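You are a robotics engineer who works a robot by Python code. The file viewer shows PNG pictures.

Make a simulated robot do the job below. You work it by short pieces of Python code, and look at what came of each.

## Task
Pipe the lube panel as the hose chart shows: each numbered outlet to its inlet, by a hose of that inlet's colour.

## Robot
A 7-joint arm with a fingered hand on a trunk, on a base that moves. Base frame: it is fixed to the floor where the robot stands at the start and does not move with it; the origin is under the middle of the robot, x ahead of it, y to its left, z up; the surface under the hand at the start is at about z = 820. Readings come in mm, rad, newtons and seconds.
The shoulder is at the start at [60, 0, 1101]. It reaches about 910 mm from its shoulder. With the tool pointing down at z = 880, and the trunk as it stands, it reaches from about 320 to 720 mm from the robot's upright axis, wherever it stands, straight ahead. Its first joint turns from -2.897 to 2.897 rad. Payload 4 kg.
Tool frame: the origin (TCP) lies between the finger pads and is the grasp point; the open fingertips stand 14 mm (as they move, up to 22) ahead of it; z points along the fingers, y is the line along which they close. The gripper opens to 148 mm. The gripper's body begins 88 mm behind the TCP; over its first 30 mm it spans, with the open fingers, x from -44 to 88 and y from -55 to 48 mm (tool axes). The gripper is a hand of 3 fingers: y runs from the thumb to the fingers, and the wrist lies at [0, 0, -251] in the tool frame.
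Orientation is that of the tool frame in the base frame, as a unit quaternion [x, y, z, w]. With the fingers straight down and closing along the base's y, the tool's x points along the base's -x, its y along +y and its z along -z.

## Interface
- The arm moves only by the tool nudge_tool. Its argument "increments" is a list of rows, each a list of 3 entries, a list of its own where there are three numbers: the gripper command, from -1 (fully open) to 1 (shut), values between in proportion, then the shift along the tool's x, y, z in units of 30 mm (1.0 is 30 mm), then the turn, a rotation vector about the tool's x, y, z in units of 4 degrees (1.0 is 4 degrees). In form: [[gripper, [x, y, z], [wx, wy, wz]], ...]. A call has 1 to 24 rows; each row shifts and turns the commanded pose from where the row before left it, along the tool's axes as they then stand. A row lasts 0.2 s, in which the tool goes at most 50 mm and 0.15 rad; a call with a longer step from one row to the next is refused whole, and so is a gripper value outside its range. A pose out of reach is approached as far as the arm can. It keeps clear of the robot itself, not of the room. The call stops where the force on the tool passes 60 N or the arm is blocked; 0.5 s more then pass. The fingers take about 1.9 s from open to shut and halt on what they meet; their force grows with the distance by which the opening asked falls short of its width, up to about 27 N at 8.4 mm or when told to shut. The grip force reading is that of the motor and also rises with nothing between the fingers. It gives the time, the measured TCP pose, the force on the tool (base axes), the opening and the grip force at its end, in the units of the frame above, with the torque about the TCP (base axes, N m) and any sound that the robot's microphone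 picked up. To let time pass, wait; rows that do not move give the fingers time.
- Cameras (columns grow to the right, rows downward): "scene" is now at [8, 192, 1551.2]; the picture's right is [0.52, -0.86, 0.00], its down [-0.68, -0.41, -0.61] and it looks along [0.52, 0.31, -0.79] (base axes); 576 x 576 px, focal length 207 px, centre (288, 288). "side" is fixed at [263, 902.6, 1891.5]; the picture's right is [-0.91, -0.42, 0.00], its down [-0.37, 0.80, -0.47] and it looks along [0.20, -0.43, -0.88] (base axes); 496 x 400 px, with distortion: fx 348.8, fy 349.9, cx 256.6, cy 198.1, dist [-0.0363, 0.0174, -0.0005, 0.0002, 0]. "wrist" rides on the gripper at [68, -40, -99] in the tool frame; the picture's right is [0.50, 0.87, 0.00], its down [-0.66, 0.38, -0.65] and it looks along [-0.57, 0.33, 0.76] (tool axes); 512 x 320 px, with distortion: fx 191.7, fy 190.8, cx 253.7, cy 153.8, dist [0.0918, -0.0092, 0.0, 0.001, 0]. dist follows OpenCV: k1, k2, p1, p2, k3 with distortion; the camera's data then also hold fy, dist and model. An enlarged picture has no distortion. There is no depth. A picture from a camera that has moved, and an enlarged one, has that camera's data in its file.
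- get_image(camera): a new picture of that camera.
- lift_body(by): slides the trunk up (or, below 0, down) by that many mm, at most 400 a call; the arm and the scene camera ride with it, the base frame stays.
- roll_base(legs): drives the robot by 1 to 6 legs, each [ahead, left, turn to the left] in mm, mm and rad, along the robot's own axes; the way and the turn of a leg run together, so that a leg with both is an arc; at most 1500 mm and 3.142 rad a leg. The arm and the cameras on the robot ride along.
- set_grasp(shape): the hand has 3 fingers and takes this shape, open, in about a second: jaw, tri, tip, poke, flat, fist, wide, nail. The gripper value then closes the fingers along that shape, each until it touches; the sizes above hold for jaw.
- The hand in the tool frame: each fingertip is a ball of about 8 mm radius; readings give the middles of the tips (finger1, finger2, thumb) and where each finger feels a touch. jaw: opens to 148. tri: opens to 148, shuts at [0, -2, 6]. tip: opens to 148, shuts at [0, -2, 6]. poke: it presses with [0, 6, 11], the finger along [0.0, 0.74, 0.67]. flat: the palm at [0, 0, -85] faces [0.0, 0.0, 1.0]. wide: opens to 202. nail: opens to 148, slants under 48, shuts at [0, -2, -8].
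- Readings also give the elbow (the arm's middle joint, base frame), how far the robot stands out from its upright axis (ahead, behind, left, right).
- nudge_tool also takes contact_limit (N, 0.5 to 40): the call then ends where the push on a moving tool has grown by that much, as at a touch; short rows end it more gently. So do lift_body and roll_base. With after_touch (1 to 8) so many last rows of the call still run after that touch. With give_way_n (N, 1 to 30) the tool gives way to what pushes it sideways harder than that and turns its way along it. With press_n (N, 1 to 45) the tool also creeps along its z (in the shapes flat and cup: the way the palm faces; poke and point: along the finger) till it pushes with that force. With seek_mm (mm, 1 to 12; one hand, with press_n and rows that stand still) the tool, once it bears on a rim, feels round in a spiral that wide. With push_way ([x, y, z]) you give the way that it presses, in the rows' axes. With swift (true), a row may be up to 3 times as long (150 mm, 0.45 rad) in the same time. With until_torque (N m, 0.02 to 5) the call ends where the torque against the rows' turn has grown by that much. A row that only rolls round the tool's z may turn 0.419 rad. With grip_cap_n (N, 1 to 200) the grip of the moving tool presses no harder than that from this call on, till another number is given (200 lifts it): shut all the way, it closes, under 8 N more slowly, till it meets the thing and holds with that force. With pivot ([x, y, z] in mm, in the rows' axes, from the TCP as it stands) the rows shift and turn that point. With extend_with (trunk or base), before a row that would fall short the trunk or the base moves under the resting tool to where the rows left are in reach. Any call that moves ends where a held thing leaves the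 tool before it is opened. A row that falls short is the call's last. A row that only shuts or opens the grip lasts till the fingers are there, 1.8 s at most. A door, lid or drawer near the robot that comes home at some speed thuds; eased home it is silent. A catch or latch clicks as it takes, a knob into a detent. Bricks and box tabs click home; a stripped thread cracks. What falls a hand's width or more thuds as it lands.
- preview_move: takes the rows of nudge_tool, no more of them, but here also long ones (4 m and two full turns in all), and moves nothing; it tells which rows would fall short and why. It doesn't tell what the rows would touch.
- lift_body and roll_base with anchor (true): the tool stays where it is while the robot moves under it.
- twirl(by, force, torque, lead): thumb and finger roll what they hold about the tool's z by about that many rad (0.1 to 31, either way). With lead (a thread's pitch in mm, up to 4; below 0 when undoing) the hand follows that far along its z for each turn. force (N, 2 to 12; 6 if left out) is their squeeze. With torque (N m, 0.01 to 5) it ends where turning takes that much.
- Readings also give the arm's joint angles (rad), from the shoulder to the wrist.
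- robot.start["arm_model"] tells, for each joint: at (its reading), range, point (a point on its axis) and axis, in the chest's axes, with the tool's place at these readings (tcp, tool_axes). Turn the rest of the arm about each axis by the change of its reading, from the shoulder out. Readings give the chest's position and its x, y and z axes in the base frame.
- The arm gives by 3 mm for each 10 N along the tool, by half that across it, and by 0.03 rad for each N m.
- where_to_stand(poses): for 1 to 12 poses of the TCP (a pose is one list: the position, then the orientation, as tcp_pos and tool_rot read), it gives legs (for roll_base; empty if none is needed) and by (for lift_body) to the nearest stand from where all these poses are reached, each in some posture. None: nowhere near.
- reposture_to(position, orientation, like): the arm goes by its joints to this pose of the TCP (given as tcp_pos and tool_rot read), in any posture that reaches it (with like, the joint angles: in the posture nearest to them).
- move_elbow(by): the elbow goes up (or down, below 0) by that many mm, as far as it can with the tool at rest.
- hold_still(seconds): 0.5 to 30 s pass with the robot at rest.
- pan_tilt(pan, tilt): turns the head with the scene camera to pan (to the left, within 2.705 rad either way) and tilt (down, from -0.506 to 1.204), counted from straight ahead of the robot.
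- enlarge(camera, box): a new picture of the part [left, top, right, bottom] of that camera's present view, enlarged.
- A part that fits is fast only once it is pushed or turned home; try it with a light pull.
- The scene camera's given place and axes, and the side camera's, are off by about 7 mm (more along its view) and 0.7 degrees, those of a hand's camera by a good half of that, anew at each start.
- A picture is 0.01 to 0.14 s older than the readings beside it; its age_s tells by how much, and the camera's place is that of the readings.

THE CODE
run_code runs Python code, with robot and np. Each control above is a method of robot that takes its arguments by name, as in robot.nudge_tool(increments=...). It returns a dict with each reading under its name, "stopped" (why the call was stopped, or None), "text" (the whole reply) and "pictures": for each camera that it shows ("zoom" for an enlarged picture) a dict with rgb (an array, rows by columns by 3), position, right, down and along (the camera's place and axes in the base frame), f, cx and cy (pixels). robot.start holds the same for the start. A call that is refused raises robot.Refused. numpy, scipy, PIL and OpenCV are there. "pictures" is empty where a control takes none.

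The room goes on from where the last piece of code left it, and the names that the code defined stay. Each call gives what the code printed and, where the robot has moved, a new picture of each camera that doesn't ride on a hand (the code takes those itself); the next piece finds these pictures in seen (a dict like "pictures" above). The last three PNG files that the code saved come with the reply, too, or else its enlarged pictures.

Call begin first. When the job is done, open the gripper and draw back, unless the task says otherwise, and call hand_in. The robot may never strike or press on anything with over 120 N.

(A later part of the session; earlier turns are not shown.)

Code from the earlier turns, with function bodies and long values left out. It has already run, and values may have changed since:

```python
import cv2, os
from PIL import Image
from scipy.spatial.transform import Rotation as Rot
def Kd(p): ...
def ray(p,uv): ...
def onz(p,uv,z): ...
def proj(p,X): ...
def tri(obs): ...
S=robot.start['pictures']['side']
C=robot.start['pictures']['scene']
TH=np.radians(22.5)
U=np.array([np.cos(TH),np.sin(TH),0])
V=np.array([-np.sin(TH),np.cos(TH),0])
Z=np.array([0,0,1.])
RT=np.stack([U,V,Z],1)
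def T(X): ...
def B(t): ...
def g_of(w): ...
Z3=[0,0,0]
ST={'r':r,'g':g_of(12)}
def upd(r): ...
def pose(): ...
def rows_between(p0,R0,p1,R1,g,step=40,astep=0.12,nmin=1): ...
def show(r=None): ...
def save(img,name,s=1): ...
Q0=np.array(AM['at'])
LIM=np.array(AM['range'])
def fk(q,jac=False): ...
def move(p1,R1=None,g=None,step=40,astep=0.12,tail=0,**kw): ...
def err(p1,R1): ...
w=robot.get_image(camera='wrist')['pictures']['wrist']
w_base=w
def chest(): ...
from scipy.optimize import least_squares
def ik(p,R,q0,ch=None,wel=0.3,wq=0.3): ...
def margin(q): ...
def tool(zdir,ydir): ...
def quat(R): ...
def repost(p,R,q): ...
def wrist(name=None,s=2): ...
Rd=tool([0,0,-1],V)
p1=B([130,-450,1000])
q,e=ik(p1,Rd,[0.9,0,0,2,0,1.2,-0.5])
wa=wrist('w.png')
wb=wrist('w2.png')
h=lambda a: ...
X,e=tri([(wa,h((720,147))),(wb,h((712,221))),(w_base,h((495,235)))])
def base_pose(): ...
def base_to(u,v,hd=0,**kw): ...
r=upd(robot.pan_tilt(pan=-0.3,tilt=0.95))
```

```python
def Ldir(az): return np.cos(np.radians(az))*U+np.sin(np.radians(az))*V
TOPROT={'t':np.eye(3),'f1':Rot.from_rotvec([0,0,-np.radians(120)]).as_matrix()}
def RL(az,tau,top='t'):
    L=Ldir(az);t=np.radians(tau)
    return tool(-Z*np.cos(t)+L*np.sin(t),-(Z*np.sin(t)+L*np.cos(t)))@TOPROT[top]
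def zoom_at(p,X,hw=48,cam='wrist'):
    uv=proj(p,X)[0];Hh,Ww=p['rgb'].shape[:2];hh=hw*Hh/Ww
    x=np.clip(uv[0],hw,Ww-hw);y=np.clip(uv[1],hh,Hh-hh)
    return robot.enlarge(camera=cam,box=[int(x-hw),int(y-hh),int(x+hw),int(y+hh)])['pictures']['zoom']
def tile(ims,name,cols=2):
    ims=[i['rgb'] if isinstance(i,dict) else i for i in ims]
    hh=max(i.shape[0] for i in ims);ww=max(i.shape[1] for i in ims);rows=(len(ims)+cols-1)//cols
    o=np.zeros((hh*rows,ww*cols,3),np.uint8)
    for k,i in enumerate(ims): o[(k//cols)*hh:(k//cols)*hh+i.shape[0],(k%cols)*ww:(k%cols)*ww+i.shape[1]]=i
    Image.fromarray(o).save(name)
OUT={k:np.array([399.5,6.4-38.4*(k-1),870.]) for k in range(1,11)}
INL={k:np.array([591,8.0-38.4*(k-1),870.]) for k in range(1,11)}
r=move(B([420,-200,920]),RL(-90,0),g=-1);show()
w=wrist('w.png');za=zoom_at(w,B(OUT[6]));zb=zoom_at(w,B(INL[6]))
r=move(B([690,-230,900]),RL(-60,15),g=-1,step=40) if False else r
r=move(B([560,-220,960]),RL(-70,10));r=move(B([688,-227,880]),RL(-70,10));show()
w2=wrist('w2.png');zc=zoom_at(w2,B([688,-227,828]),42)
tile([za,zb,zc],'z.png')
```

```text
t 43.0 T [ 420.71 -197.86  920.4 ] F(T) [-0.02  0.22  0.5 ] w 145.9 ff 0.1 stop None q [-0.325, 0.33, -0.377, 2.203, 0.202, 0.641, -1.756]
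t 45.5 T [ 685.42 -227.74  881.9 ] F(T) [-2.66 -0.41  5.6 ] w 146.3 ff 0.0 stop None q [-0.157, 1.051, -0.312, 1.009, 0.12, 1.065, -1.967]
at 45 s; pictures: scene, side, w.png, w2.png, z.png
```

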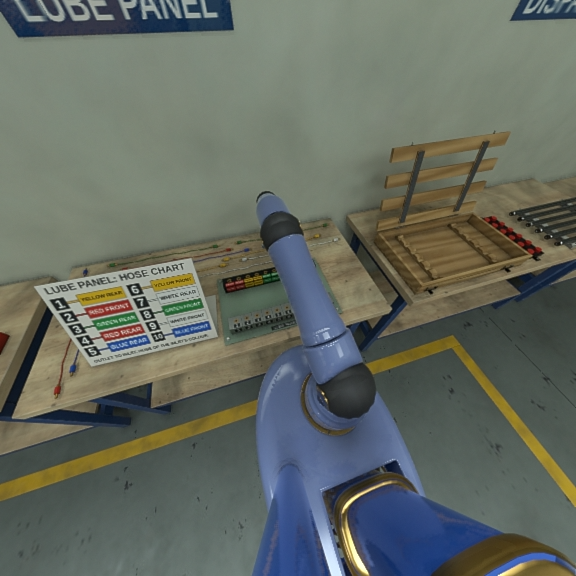

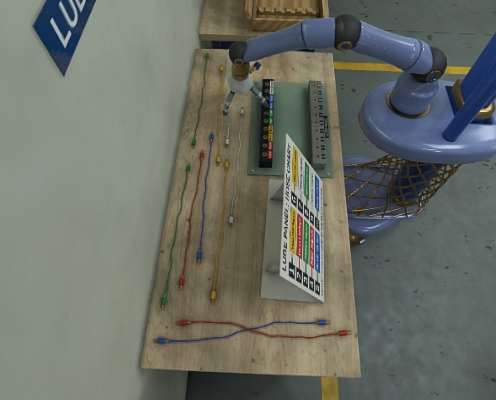

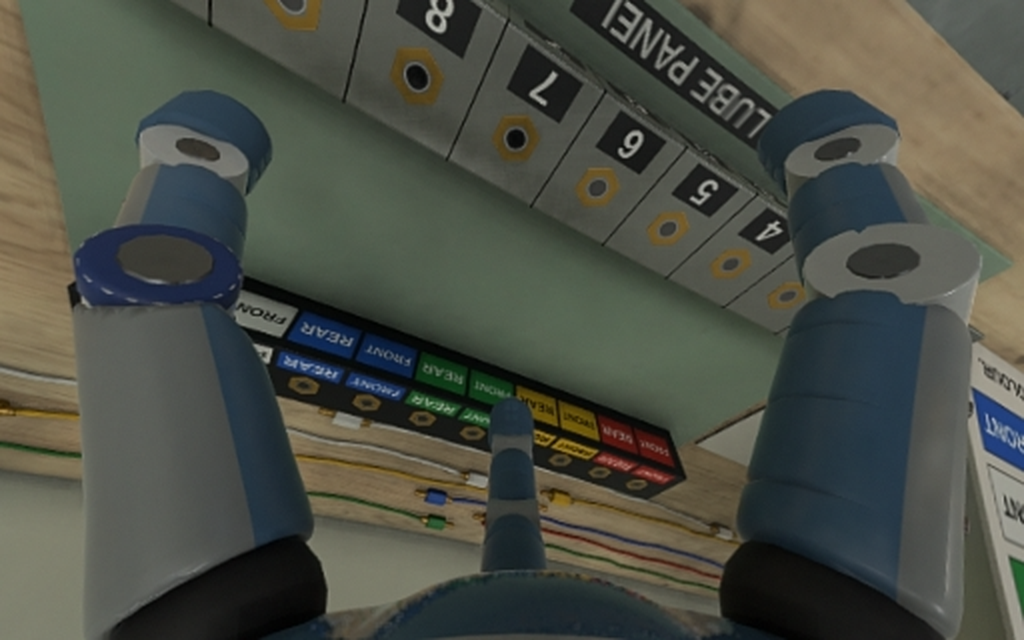

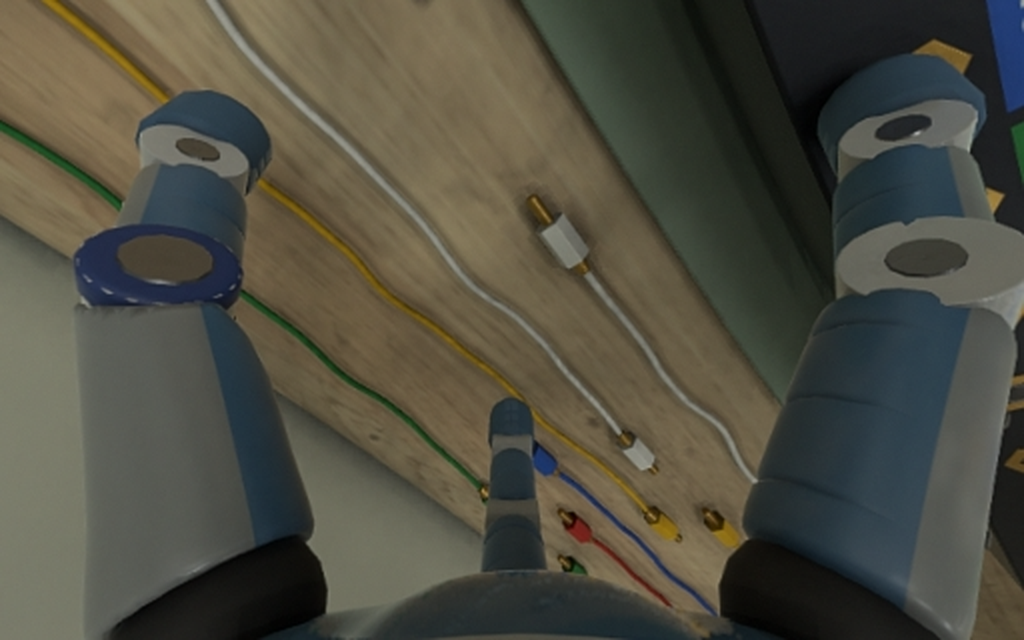

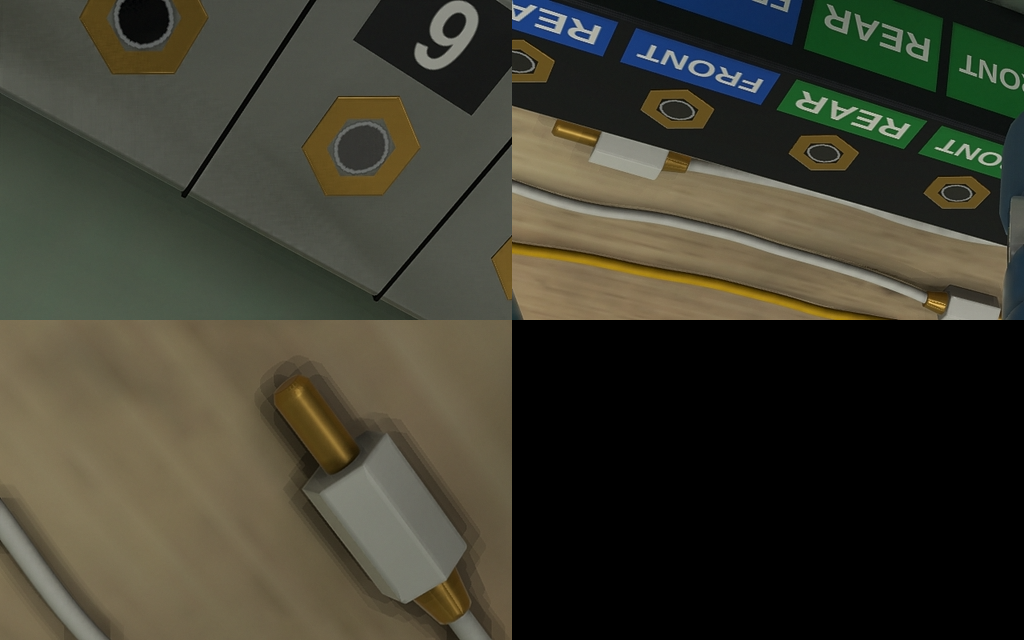

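```python
p,R=pose();r=move(p+Z*40);show()
w3=wrist();zc2=zoom_at(w3,B([690,-235,828]),36)
CAL=[]
def snap(X,hw=100):
    w=wrist();z=zoom_at(w,B(X),hw);CAL.append((z,pose(),w));return z
ims=[]
for (t,az,tau) in [([590,-260,935],-70,0),([590,-100,935],-120,0),([590,-30,950],-160,20),([480,-280,950],-140,-20),([400,-300,935],-90,0),([400,-170,935],-180,-25),([400,-60,945],-120,-10)]:
    r=move(B(t),RL(az,tau));show()
    ims.append(snap([t[0],t[1],870] if t[0]!=480 else [400,-250,870],110))
tile(ims,'z.png',2);tile([zc,zc2],'z2.png')
```

```text
t 46.3 T [ 688.18 -226.82  920.5 ] F(T) [-0.45 -0.03 -0.6 ] w 146.0 ff 0.0 stop None q [-0.159, 0.984, -0.314, 1.014, 0.106, 1.107, -1.965]
t 47.5 T [ 589.35 -260.03  935.  ] F(T) [0.08 0.18 0.7 ] w 146.3 ff 0.1 stop None q [-0.045, 0.696, -0.253, 1.494, 0.194, 0.97, -2.169]
t 49.6 T [590.96 -99.09 934.3 ] F(T) [-0.98 -0.79 -1.2 ] w 146.3 ff 0.0 stop None q [-0.452, 0.756, -0.431, 1.435, 0.342, 1.03, -1.084]
t 51.4 T [589.49 -29.75 948.7 ] F(T) [0.25 0.87 0.2 ] w 146.3 ff 0.0 stop None q [-0.48, 1.129, -0.522, 0.717, 0.408, 1.717, -0.192]
t 53.5 T [ 482.46 -283.18  948.8 ] F(T) [ 0.11 -0.26  0.6 ] w 146.3 ff 0.0 stop None q [0.031, 0.353, -0.408, 2.114, 0.764, 0.681, -1.696]
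t 55.5 T [ 398.69 -298.06  936.3 ] F(T) [-0.4  0.6 -0.1] w 146.3 ff 0.0 stop None q [-0.108, 0.284, -0.452, 2.211, 0.195, 0.688, -2.035]
t 58.2 T [ 401.61 -193.52  936.7 ] F(T) [ 0.65 -0.27  0.4 ] w 146.3 ff 0.1 stop None q [-0.38, 0.077, -0.433, 2.559, 0.583, 0.182, -0.874]
t 60.0 T [400.21 -58.94 943.7 ] F(T) [ 0.3  0.2 -0.3] w 146.3 ff 0.1 stop None q [-0.611, 0.213, -0.33, 2.276, 0.349, 0.564, -1.031]
at 60 s; pictures: scene, side, z.png, z2.png
```

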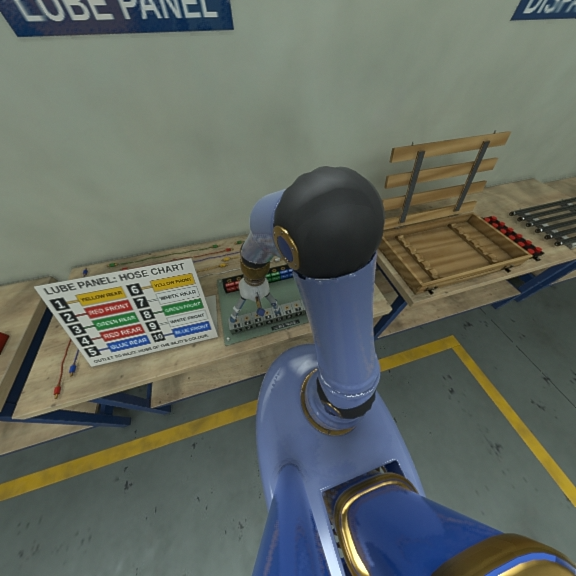

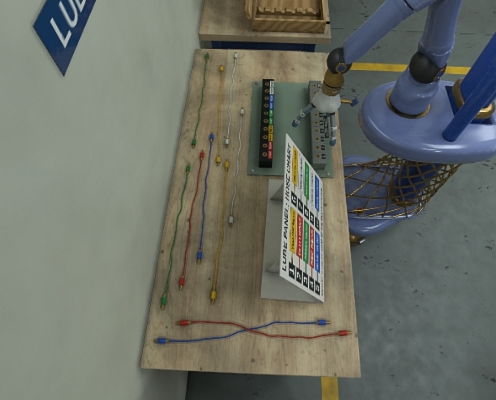

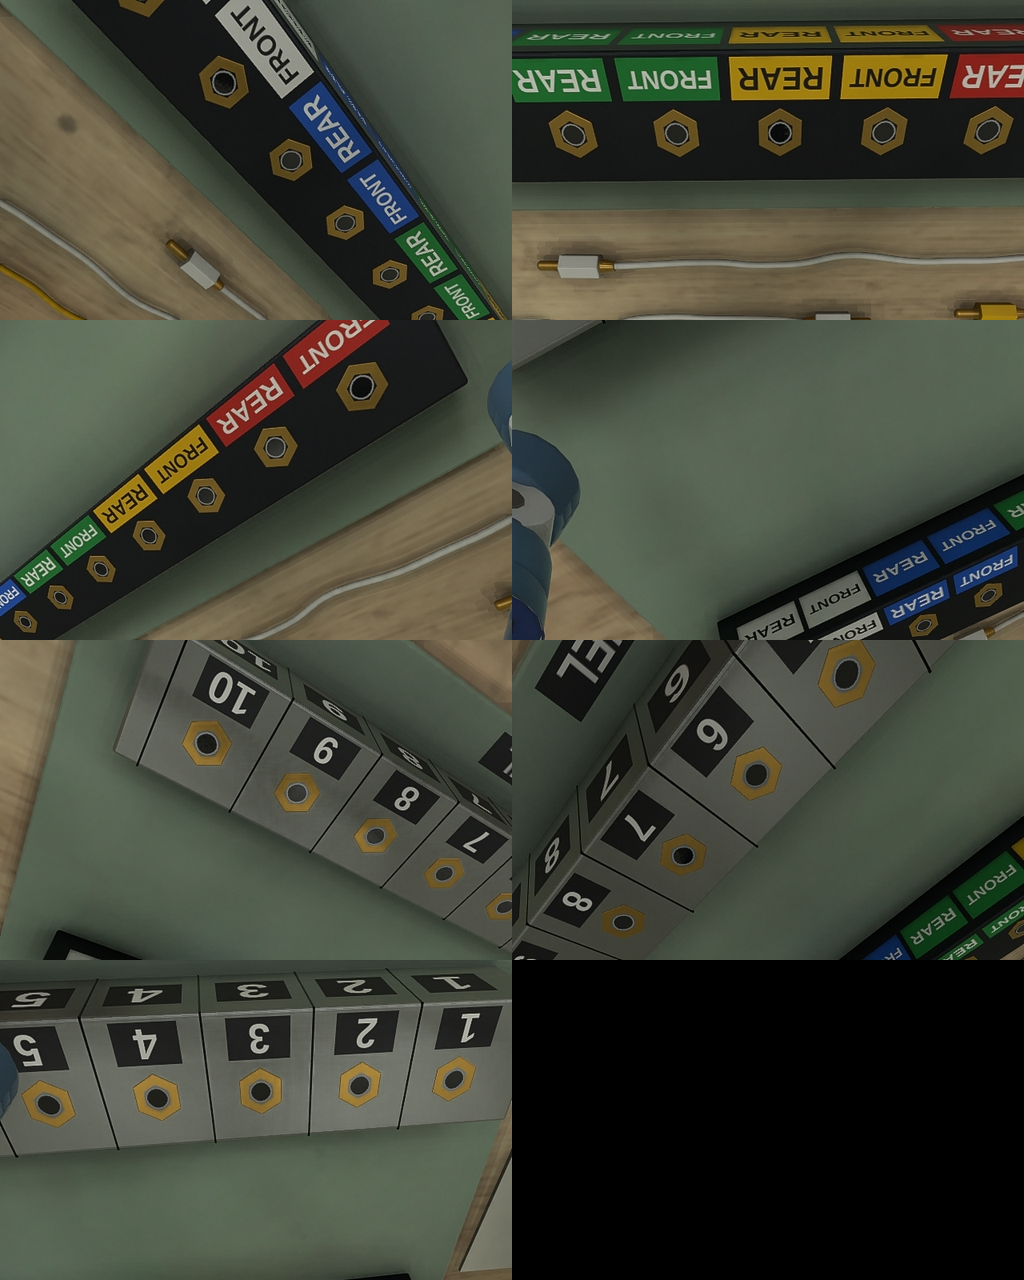

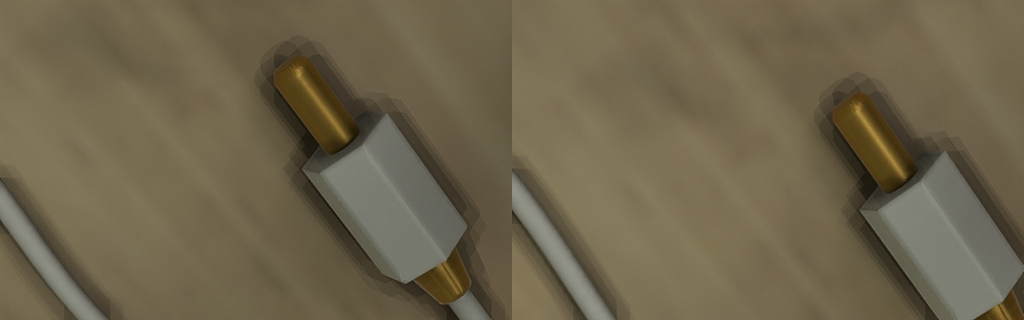

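```python
from scipy import ndimage as ndi
def hexc(z,seed,zpl=870):
    im=z['rgb'].astype(float);R_,G_,B_=im[...,0],im[...,1],im[...,2]
    m=((R_-B_)>35)&(R_>G_)
    m=ndi.binary_fill_holes(ndi.binary_closing(m,iterations=1))
    lab,n=ndi.label(m);l=lab[int(seed[1]),int(seed[0])]
    if l==0: return None
    ys,xs=np.nonzero(lab==l)
    if xs.min()==0 or ys.min()==0 or xs.max()>=im.shape[1]-2 or ys.max()>=im.shape[0]-2: return None
    d=np.outer((xs-z['cx'])/z['f'],z['right'])+np.outer((ys-z['cy'])/z['f'],z['down'])+z['along']
    s=(zpl-z['position'][2])/d[:,2];P=z['position']+d*s[:,None];wt=np.abs(1/d[:,2])**3
    c=(P*wt[:,None]).sum(0)/wt.sum()
    return proj(z,c)[0],c,len(xs)
seeds={0:{'i9':(224,82),'i8':(291,160),'i7':(345,222),'i6':(390,274)},
1:{'i6':(61,133),'i5':(165,132),'i4':(268,132),'i3':(372,131),'i2':(476,130)},
2:{'i1':(362,66),'i2':(275,127),'i3':(206,175),'i4':(149,215),'i5':(100,249),'i6':(60,277),'i7':(25,301)},
3:{'i7':(476,275)},
4:{'o10':(206,103),'o9':(297,152),'o8':(375,195),'o7':(444,233)},
5:{'o6':(244,134),'o7':(170,216),'o8':(110,282)},
6:{'o4':(157,138),'o3':(261,131),'o2':(360,125),'o1':(454,119)}}
OBS=[]
for k,s in seeds.items():
    z,ps,w=CAL[k]
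    for n,uv in s.items():
        c=hexc(z,uv)
        if c is None or np.linalg.norm(c[0]-uv)>4: print('bad',k,n);continue
        OBS.append((z,ps,n,c[0]));print(k,n,c[0],T(c[1]))
```

```text
0 i9 [223.66  82.53] [ 581.09 -289.35  870.  ]
0 i8 [290.77 160.  ] [ 580.9 -251.2  870. ]
0 i7 [344.89 222.59] [ 580.75 -213.09  870.  ]
0 i6 [389.38 274.13] [ 580.61 -175.08  870.  ]
1 i6 [ 61.21 134.34] [ 580.85 -171.94  870.  ]
1 i5 [164.26 133.35] [ 580.69 -134.    870.  ]
1 i4 [267.61 132.45] [580.56 -96.05 870.  ]
1 i3 [371.4  131.54] [580.43 -58.05 870.  ]
1 i2 [475.53 130.5 ] [580.25 -20.04 870.  ]
2 i1 [361.15  66.64] [582.39  20.15 870.  ]
2 i2 [275.02 126.9 ] [582.48 -17.9  870.  ]
2 i3 [205.66 175.4 ] [582.55 -55.87 870.  ]
2 i4 [148.46 215.16] [582.53 -93.79 870.  ]
2 i5 [100.62 248.65] [ 582.62 -131.69  870.  ]
2 i6 [ 59.96 277.02] [ 582.66 -169.51  870.  ]
2 i7 [ 24.99 301.18] [ 582.58 -207.11  870.  ]
3 i7 [475.91 274.66] [ 580.   -208.38  870.  ]
4 o10 [206.28 103.42] [ 390.86 -325.39  870.  ]
4 o9 [296.66 152.65] [ 390.58 -287.27  870.  ]
4 o8 [374.93 195.76] [ 390.47 -249.17  870.  ]
4 o7 [443.82 232.96] [ 390.07 -211.21  870.  ]
5 o6 [243.84 134.31] [ 395.18 -171.01  870.  ]
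5 o7 [170.86 215.17] [ 395.27 -209.16  870.  ]
5 o8 [110.87 281.69] [ 395.37 -247.13  870.  ]
6 o4 [157.14 137.75] [390.18 -95.44 870.  ]
6 o3 [260.61 131.23] [390.06 -57.3  870.  ]
6 o2 [359.2  125.05] [389.96 -19.17 870.  ]
6 o1 [453.47 119.07] [389.83  19.05 870.  ]
at 60 s; pictures: none, as the robot has not moved
```

```python
def corr(z,ps,x):
    p,R=ps;dR=R@Rot.from_rotvec(np.radians(x[3:6])).as_matrix()@R.T
    o=dict(z);o['position']=z['position']+R@x[:3]
    for k in('right','down','along'):o[k]=dR@z[k]
    return o
def portT(n,y):
    k=int(n[1:])-1;a=np.radians(y[6]);e=np.array([np.sin(a),-np.cos(a),0])
    return (y[0:3] if n[0]=='o' else y[3:6])+38*k*e
def fit():
    def res(x):
        o=[]
        for z,ps,n,uv in OBS:
            c=corr(z,ps,x[:6]);X=B(portT(n,x[6:]));o+=list((proj(c,X)[0]-uv)/z['f']*np.linalg.norm(X-c['position'])/0.4)
        return np.array(o+list(x[:3]/3)+list(x[3:6]/0.4)+[(x[8]-x[11])/.3])
    s=least_squares(res,np.array([0]*6+[390,19,870,581,19,870,0.]));return s
s=fit();print(s.x,np.sqrt(np.diag(np.linalg.inv(s.jac.T@s.jac))));print((s.fun[:-7]*.4).reshape(-1,2).T)
```

```text
[ -2.76  -2.31   0.47  -0.51  -0.6   -0.05 392.79  15.48 871.57 583.2   15.41 871.01   0.38] [0.39 0.55 0.65 0.15 0.13 0.09 0.28 0.21 0.5  0.26 0.2  0.45 0.06]
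[[ 0.17  0.18  0.17  0.17  0.1   0.27  0.43  0.54  0.65 -0.47 -0.37 -0.3  -0.17 -0.07  0.04  0.18  0.05 -0.34 -0.24 -0.13 -0.22  0.04 -0.09 -0.2
  -0.27 -0.17 -0.05  0.01]
 [ 0.04 -0.18 -0.48 -0.82  0.5   0.37  0.23  0.11  0.03  0.16  0.07  0.01  0.02 -0.08 -0.14 -0.05  1.33  0.1   0.08 -0.14 -0.12 -0.99 -0.65 -0.41
   0.6   0.36  0.11 -0.1 ]]
at 60 s; pictures: none, as the robot has not moved
```

```python
XC=s.x[:6];YP=s.x[6:].copy();YP[2]=YP[5]=871.2
def port(n): return B(portT(n,YP))
def wrist(name=None,s=2):
    w=robot.get_image(camera='wrist')['pictures']['wrist']
    if name: save(w['rgb'],name,s)
    return corr(w,pose(),XC)
def zoom_at(p,X,hw=48,cam='wrist'):
    uv=proj(p,X)[0];Hh,Ww=p['rgb'].shape[:2];hh=hw*Hh/Ww
    x=np.clip(uv[0],hw,Ww-hw);y=np.clip(uv[1],hh,Hh-hh)
    z=robot.enlarge(camera=cam,box=[int(x-hw),int(y-hh),int(x+hw),int(y+hh)])['pictures']['zoom']
    return corr(z,pose(),XC) if cam=='wrist' else z
c0=corr(CAL[0][0],CAL[0][1],XC);c1=corr(CAL[1][0],CAL[1][1],XC)
X,e=tri([(c0,(169,243)),(c1,(26,265))]);print(T(X),e)
X,e=tri([(c0,(221,288)),(c1,(102,266))]);print(T(X),e)
tile([cv2.resize(c1['rgb'][235:300,10:140],None,fx=8,fy=8,interpolation=cv2.INTER_CUBIC),cv2.resize(c0['rgb'][230:305,150:250],None,fx=8,fy=8,interpolation=cv2.INTER_CUBIC)],'z.png',1)
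for n,uv in dict(tip=(26,265),b0=(46,266),b1=(87,266),f=(102,266),top=(66,255),bot=(66,278)).items(): print(n,T(onz(c1,uv,828)))
```

```text
[ 679.71 -235.74  828.79] [0.49, 0.49]
[ 680.43 -192.19  829.3 ] [0.57, 0.57]
tip [ 679.73 -236.12  828.  ]
b0 [ 680.54 -224.87  828.  ]
b1 [ 680.69 -201.29  828.  ]
f [ 680.75 -192.66  828.  ]
top [ 672.65 -211.13  828.  ]
bot [ 689.69 -215.92  828.  ]
at 60 s; pictures: z.png
```

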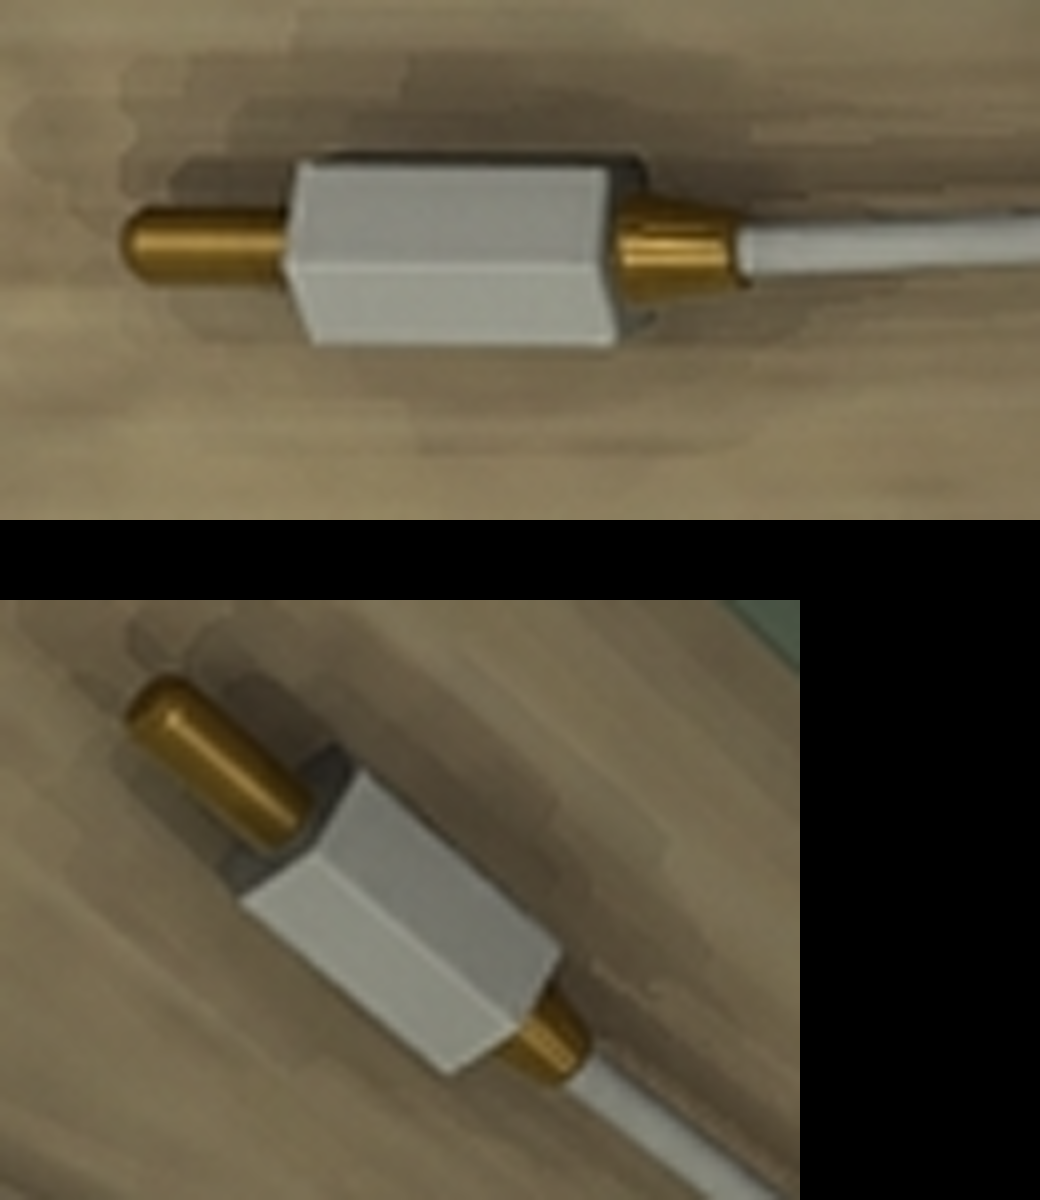

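```python
r=move(B([560,-230,1000]),RL(-90,20),g=g_of(36),tail=3);show();print(r['fingertips'])
wA=wrist('w.png');pA=pose()
sA=zoom_at(robot.get_image(camera='side')['pictures']['side'],pose()[0]-pose()[1][:,2]*70,42,'side')
r=upd(robot.nudge_tool(increments=[[1,Z3,Z3]]*3));ST['g']=1;show();print(r['fingertips'])
wB=wrist('w2.png')
sB=zoom_at(robot.get_image(camera='side')['pictures']['side'],pose()[0]-pose()[1][:,2]*70,42,'side')
tile([sA,sB],'z.png')
```

```text
t 62.4 T [ 557.77 -232.01  999.9 ] F(T) [ 0.  -1.3  0.4] w 33.4 ff 0.1 stop None q [-0.401, 0.565, -0.428, 1.587, -0.141, 1.051, -1.454]
[[15.8, 9.6, 4.3], [-16.3, 9.7, 3.8], [0.0, -23.5, 4.4]]
t 64.6 T [ 557.72 -231.88 1000.  ] F(T) [-0.11 -0.28 -0.1 ] w 0.1 ff 27.3 stop None q [-0.401, 0.565, -0.426, 1.587, -0.141, 1.051, -1.454]
[[4.6, 2.8, 6.3], [-5.2, 2.5, 5.6], [0.4, -6.4, 5.7]]
at 65 s; pictures: scene, side, w.png, w2.png, z.png
```

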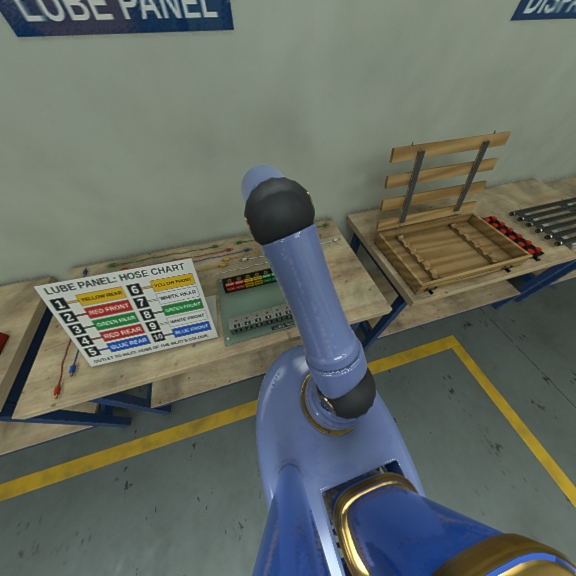

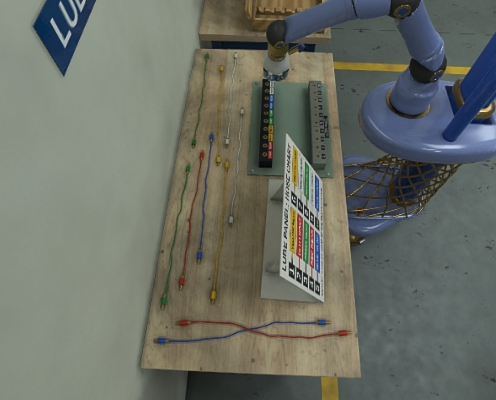

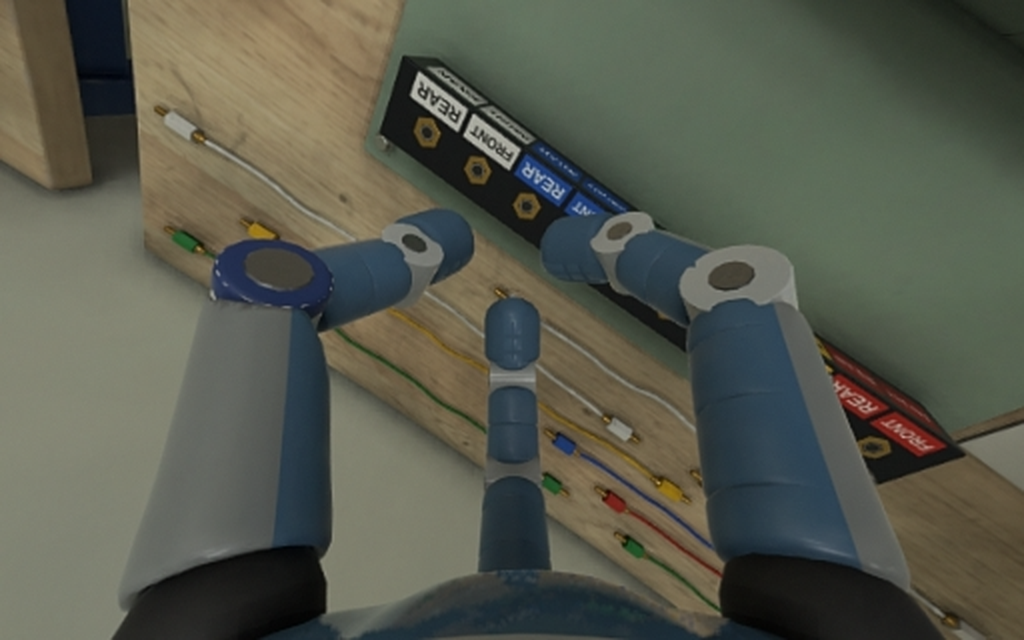

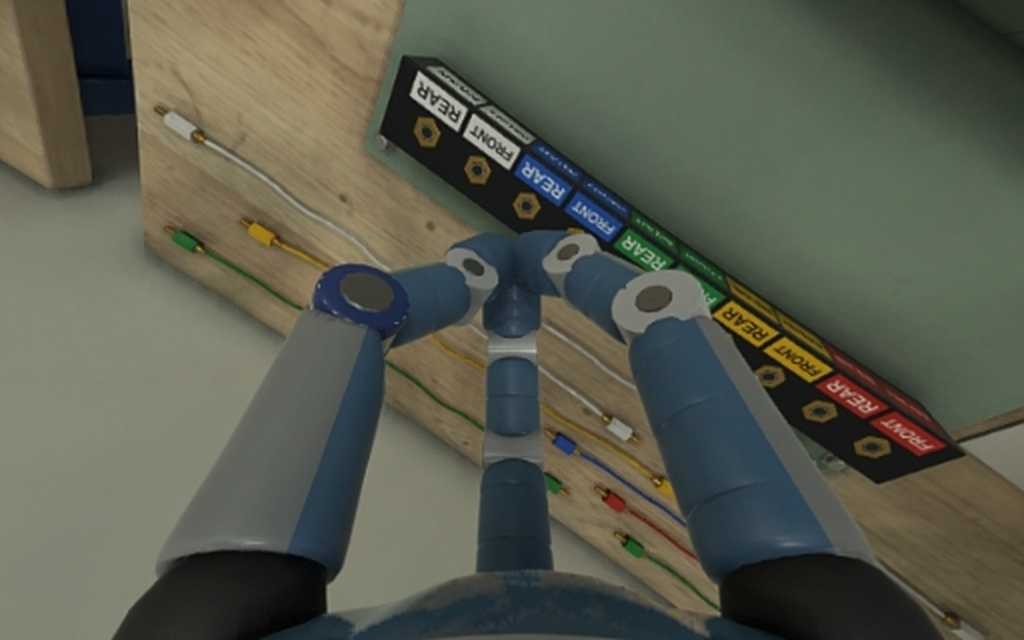

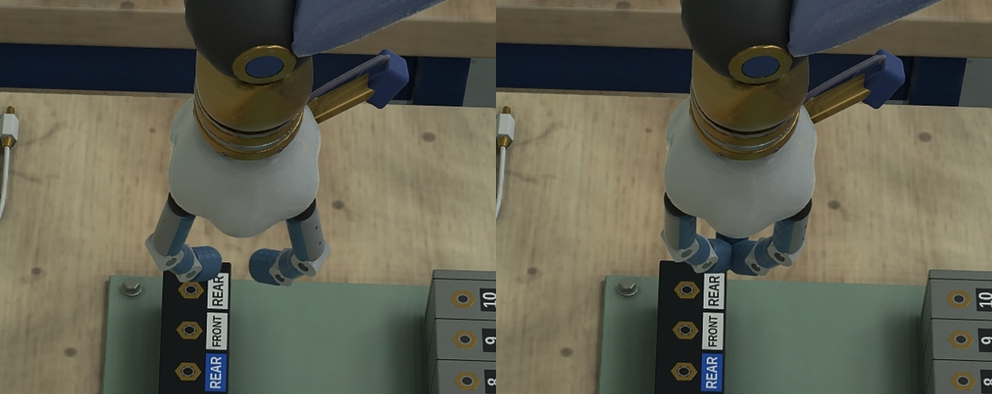

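```python
def fplane(w,ps,uv,off):
    p,R=ps;o,v=ray(w,h(uv));o=R.T@(o-p);v=R.T@v
    n=np.array([1.,0,0]);t=(off-o@n)/(v@n);return o+t*v
for w_,nm,pts in ((wA,'36',[(414,242),(278,268),(225,560)]),(wB,'0',[(473,265),(366,290),(245,560)])):
    print(nm,[fplane(w_,pA,uv,8.5) for uv in pts])
def handpts(p,R,width=36):
    rt=8+width/2;out=[]
    for ang in (30,150,270):
        e=np.array([np.cos(np.radians(ang)),np.sin(np.radians(ang)),0]);zz=np.array([0,0,1.])
        k=[(rt,6,8),(rt+14,-3,9),(min(rt+30,rt*.45+40),-30,10.5),(36,-80,11)]
        for i in range(3):
            for f in ((0,.5) if i<2 else (0,.25,.5,.75,1)):
                a=np.array(k[i])*(1-f)+np.array(k[i+1])*f;out.append([*(e*a[0]+zz*a[1]),a[2]])
    for zz in(-100,-120,-140):
        for an in range(0,360,45): out.append([34*np.cos(np.radians(an)),34*np.sin(np.radians(an)),zz,15])
    for zz in (-165,-190,-220,-251): out.append([0,0,zz,38 if zz>-200 else 46])
    out+= [[74,-43,-106,20],[55,-32,-120,12],[65,-38,-140,12]]
    o=np.array(out);return np.hstack([o[:,:3]@R.T+p,o[:,3:]])
def armpts(q,ch=None):
    c,A=ch or chest();ps=fk(q,True)[3]@A.T+c;o=[]
    for a,b,r0,r1 in((1,3,55,58),(3,5,58,44)):
        for f in np.linspace(0,1,9): o.append([*(ps[a]*(1-f)+ps[b]*f),r0*(1-f)+r1*f])
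    return np.array(o)
TZ=821.5
BOX={'table':([295,-600,700],[915,715,TZ]),'wall':([912,-2000,0],[1500,2000,3000]),'oblock':([358,-360,800],[412,48,871.2]),'iblock':([553,-360,800],[601,48,871.2]),'chartfoot':([370,85,800],[590,525,825])}
def boxd(P,lo,hi):
    d=np.maximum(np.array(lo)-P,P-np.array(hi));return np.linalg.norm(np.maximum(d,0),axis=1)+np.minimum(d.max(1),0)
def clear(S_):
    P=S_[:,:3]@RT;rr=S_[:,3];o={k:float((boxd(P,*b)-rr).min()) for k,b in BOX.items()}
    # chart: triangle prism
    tri_=np.array([[372,822],[532,1092],[590,822]],np.float32).reshape(-1,1,2)
    d2=np.array([-cv2.pointPolygonTest(tri_,(float(x[0]),float(x[2])),True) for x in P]);dv=np.maximum(np.maximum(88-P[:,1],P[:,1]-525),0)
    o['chart']=float((np.hypot(np.maximum(d2,0),dv)-rr).min())
    return o
def chk(p,R,width=36,q0=None,ch=None,pr=True):
    q,e=ik(p,R,ST['r']['joint angles'] if q0 is None else q0,ch)
    hc=clear(handpts(p,R,width));ac=clear(armpts(q,ch))
    if pr: print('q',q,'e %.1f'%e,'marg %.2f'%margin(q).min(),'hand',{k:round(v) for k,v in hc.items() if v<40},'arm',{k:round(v) for k,v in ac.items() if v<80})
    return q,e,hc,ac
def grasp_pose(c,az,tau,top='t',back=5.,hgt=9.,rp=18.):
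    # c: centre of the hex body (table frame); pair of tips 'back' mm behind it
    L=Ldir(az);R=RL(az,tau)
    pair=B([c[0],c[1],TZ+hgt])-L*back
    return pair-R@np.array([0,rp/2,6.]),RL(az,tau,top)
pg,Rg=grasp_pose([680.3,-212,828],-90,45)
chk(pg,Rg);print(T(pg))
```

```text
36 [array([  8.5 , -35.21, -16.05]), array([  8.5 , -55.88, -42.07]), array([  8.5 , -42.42, -85.69])]
0 [array([  8.5 , -18.58, -14.35]), array([  8.5 , -40.9 , -39.15]), array([  8.5 , -40.54, -85.56])]
q [-0.34  1.37 -0.27  0.7  -0.5   1.35 -1.12] e 0.0 marg 0.66 hand {'table': -2, 'iblock': 24} arm {}
[ 680.3  -209.12  841.11]
at 65 s; pictures: none, as the robot has not moved
```

```python
def handpts(p,R,width=36):
    rt=8+width/2;out=[]
    for ang in (30,150,270):
        e=np.array([np.cos(np.radians(ang)),np.sin(np.radians(ang)),0]);zz=np.array([0,0,1.])
        k=[(rt,6,8),(rt+11.5*min(1,(95-rt)/70),-15,9),(min(rt+32,rt*.3+49),-41,10.5),(39,-86,11)]
        for i in range(3):
            for f in ((0,.5) if i<2 else (0,.25,.5,.75,1)):
                a=np.array(k[i])*(1-f)+np.array(k[i+1])*f;out.append([*(e*a[0]+zz*a[1]),a[2]])
    for zz in(-100,-120,-140):
        for an in range(0,360,45): out.append([33*np.cos(np.radians(an)),33*np.sin(np.radians(an)),zz,15])
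    for zz in (-165,-190,-220,-251): out.append([0,0,zz,38 if zz>-200 else 46])
    out+= [[74,-43,-106,20],[55,-32,-120,12],[65,-38,-140,12]]
    o=np.array(out);return np.hstack([o[:,:3]@R.T+p,o[:,3:]])
def grip(wd,n=3,**kw):
    g=1. if wd is None else g_of(wd);ST['g']=g
    return upd(robot.nudge_tool(increments=[[g,Z3,Z3]]*n,**kw))
def settle(p,R,tol=0.6,n=2):
    for i in range(n):
        e,a=err(p,R)
        if np.linalg.norm(e)<tol and a<0.6: break
        move(p,R)
    return err(p,R)
grip(34)
move(pg+Z*90,Rg);move(pg+Z*30,Rg);print(settle(pg+Z*30,Rg));show();print(ST['r']['fingertips'])
w=wrist('w.png');z=zoom_at(w,B([680,-212,828]),60)
im=z['rgb'].copy()
for X in ([680,-236,828.5],[680.5,-192,828.5]): cv2.circle(im,tuple(proj(z,B(X))[0].round().astype(int).tolist()),3,(255,0,0),-1)
save(im,'z.png',2)
```

```text
(array([-2. ,  1.6,  2.6]), np.float64(0.2))
t 69.2 T [ 678.34 -207.48  873.7 ] F(T) [ 0.01  1.08 -1.1 ] w 34.5 ff 0.0 stop None q [-0.433, 1.321, -0.499, 0.759, -0.283, 1.33, -1.213]
[[22.1, 12.3, 5.8], [-21.4, 12.5, 6.3], [0.0, -24.8, 5.6]]
at 69 s; pictures: scene, side, w.png, z.png
```

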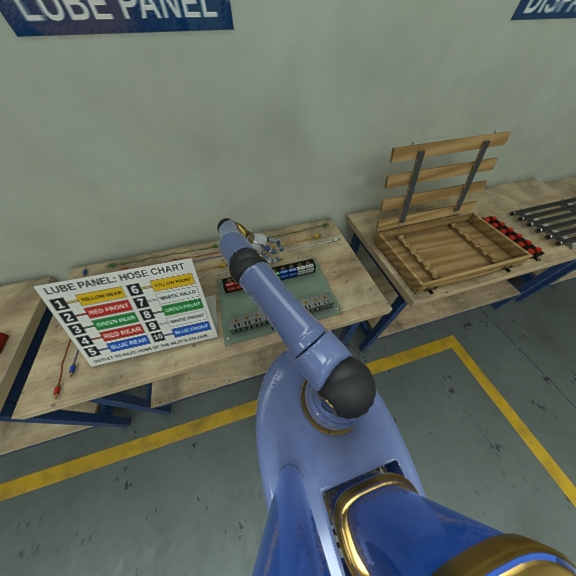

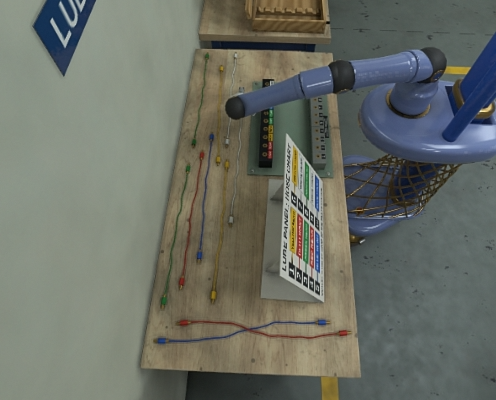

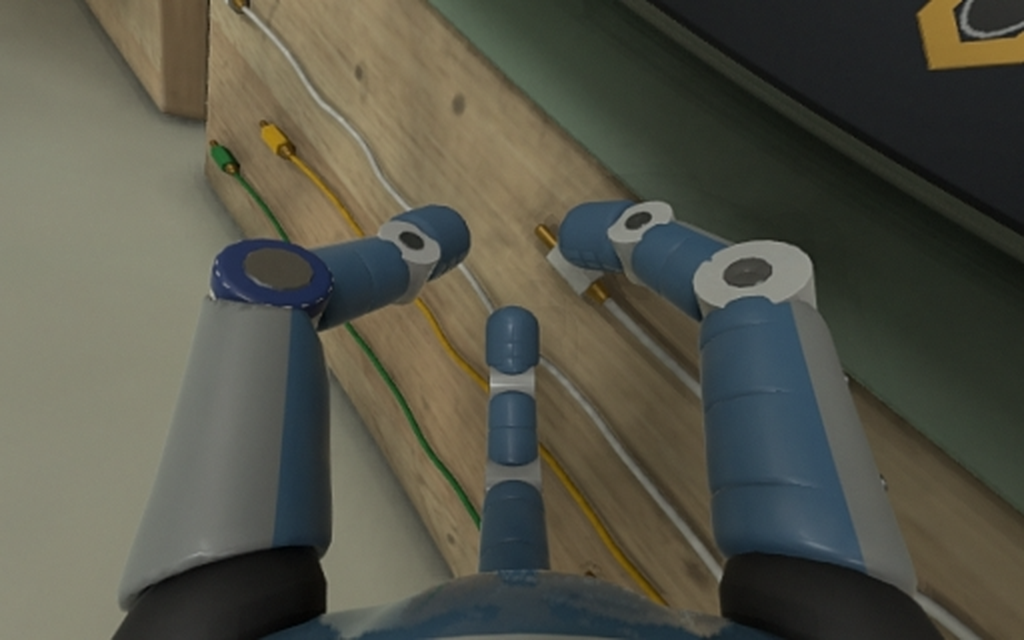

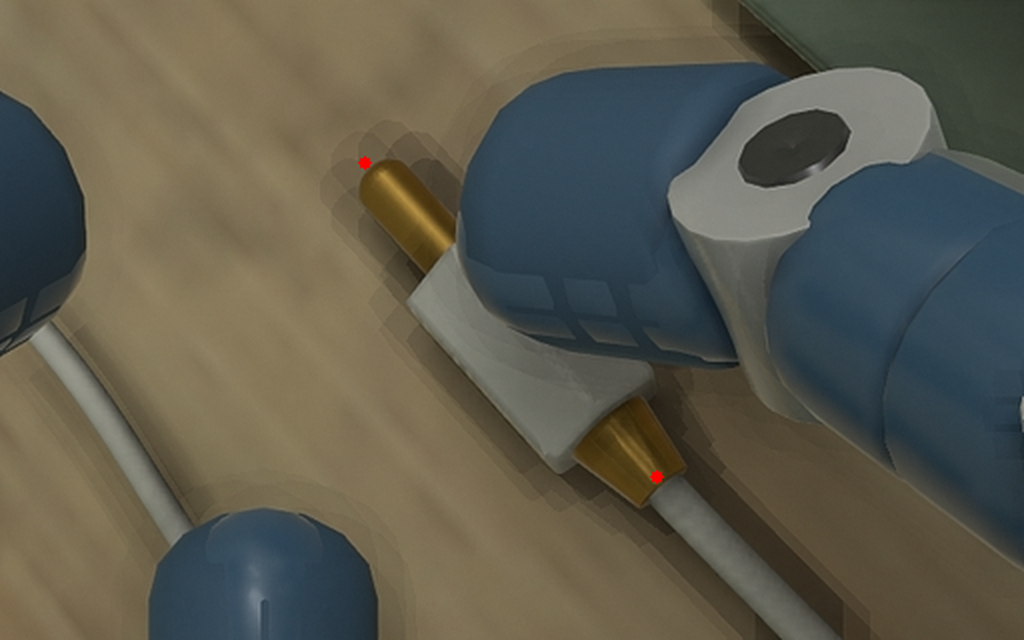

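```python
pt=pg+Z*30
for i in range(4):
    p0,_=pose();move(pt,Rg);print(T(pt-p0),'->',T(pose()[0]-p0),err(pt,Rg),ST['r']['chest position'])
for i in range(2):
    upd(robot.nudge_tool(increments=[[ST['g'],Z3,Z3]]*2));print('still',err(pt,Rg))
upd(robot.hold_still(seconds=1));print('hold',err(pt,Rg))
```

```text
[ 1.96 -1.64 -2.59] -> [ 2.92 -2.62 -4.  ] (array([ 1. , -1. , -1.4]), np.float64(0.2)) [79.7, -183.9, 1100.9]
[-0.96  0.98  1.41] -> [-1.17  2.65  2.3 ] (array([-0.2,  1.7,  0.9]), np.float64(0.2)) [79.7, -183.9, 1100.9]
[ 0.22 -1.67 -0.89] -> [-0.81 -2.48 -0.1 ] (array([-1. , -0.8,  0.8]), np.float64(0.2)) [79.7, -183.9, 1100.9]
[ 1.03  0.8  -0.79] -> [ 1.56  1.41 -0.8 ] (array([ 0.5,  0.6, -0. ]), np.float64(0.3)) [79.7, -183.8, 1100.9]
still (array([ 0.5,  0.5, -0.1]), np.float64(0.3))
still (array([ 0.5,  0.5, -0. ]), np.float64(0.3))
hold (array([ 0.5,  0.5, -0.1]), np.float64(0.3))
at 73 s; pictures: scene, side
```

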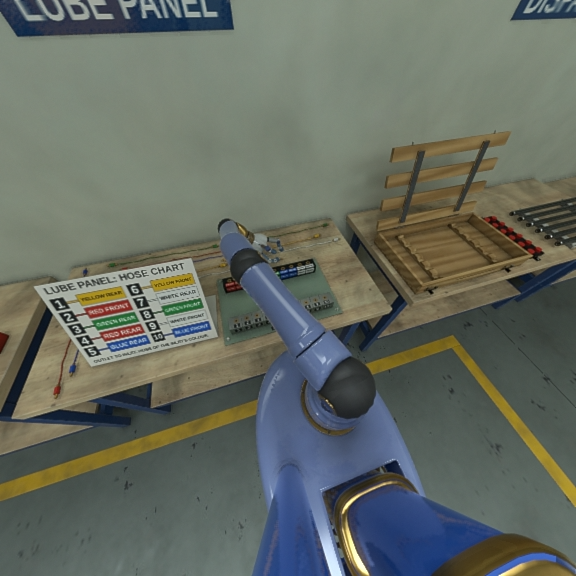

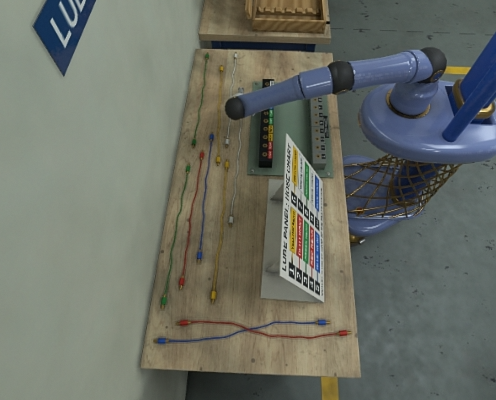

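```python
def rel(d,n=1,g=None,**kw):
    p,R=pose();g=ST['g'] if g is None else g;ST['g']=g
    return upd(robot.nudge_tool(increments=[[float(g),(R.T@np.array(d,float)/n/30).tolist(),Z3]]*n,**kw))
def settle(p,R,tol=0.7,n=4,gain=0.6):
    for i in range(n):
        e,a=err(p,R)
        if np.linalg.norm(e)<tol and a<0.7: break
        p0,R0=pose();gn=gain if np.linalg.norm(e)<4 else 0.85
        move(p0+(p-p0)*gn,R0@Rot.from_rotvec(Rot.from_matrix(R0.T@R).as_rotvec()*gn).as_matrix())
    return err(p,R)
def tipsT():
    p,R=pose();return (np.array(ST['r']['fingertips'])@R.T+p)@RT
grip(28)
rel(-Z*22,3);print(settle(pg+Z*8,Rg));show()
r=rel(-Z*12,8,contact_limit=3);show();print(r['text']);print(tipsT())
w=wrist();z=zoom_at(w,B([680,-212,828]),60);save(z['rgb'],'z.png',2)
```

```text
(array([-0.1, -0.1,  0.3]), np.float64(0.2))
t 77.7 T [ 680.21 -209.23  849.4 ] F(T) [-0.33  0.25  1.  ] w 27.3 ff 0.1 stop None q [-0.415, 1.379, -0.489, 0.705, -0.281, 1.33, -1.199]
t 79.9 T [ 681.5  -208.47  841.4 ] F(T) [ 0.05 -0.13  0.1 ] w 27.5 ff 0.1 stop stopped in row 8: the force on the tool changed by as much as was asked; the commanded pose now lies on the row's line, as far along as the tool got q [-0.408, 1.403, -0.485, 0.682, -0.279, 1.332, -1.194]
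time: 79.9
tcp_pos: [709.4, 68.2, 841.4]
tool_rot: [-0.179, 0.906, -0.377, 0.074]
ft_force: [0.1, -0.1, 0.1]
moment: [-0.04, -0.02, 0.03]
grip_width: 27.5
finger_force: 0.1
shape: tri
fingertips: [[19.1, 10.4, 6.3], [-18.8, 10.1, 6.7], [0.6, -21.8, 6.1]]
touch: [[37.1, 23.2, -4.5], [-15.8, 13.9, 15.0], -]
joint angles: [-0.408, 1.403, -0.485, 0.682, -0.279, 1.332, -1.194]
elbow: [380.1, 75.3, 1124.1]
joints allow a turn about the tool's z of: [4.538, -1.92]
trunk travel left (down, up): [-536.0, 54.0]
robot x, y, heading: [79.9, -188.2, 0.403]
stands out: [738.0, 325.0, 319.0, 300.0]
chest position: [79.7, -184.0, 1100.9]
chest axes: [[0.9194, 0.3933, -0.0001], [-0.3933, 0.9194, -0.0001], [0.0001, 0.0001, 1.0]]
head pan, tilt: [-0.3, 0.949]
stopped in row 8: the force on the tool changed by as much as was asked; the commanded pose now lies on the row's line, as far along as the tool got
[[ 662.4  -205.55  829.6 ]
 [ 700.3  -206.15  829.5 ]
 [ 680.85 -228.16  852.56]]
at 80 s; pictures: scene, side, z.png
```

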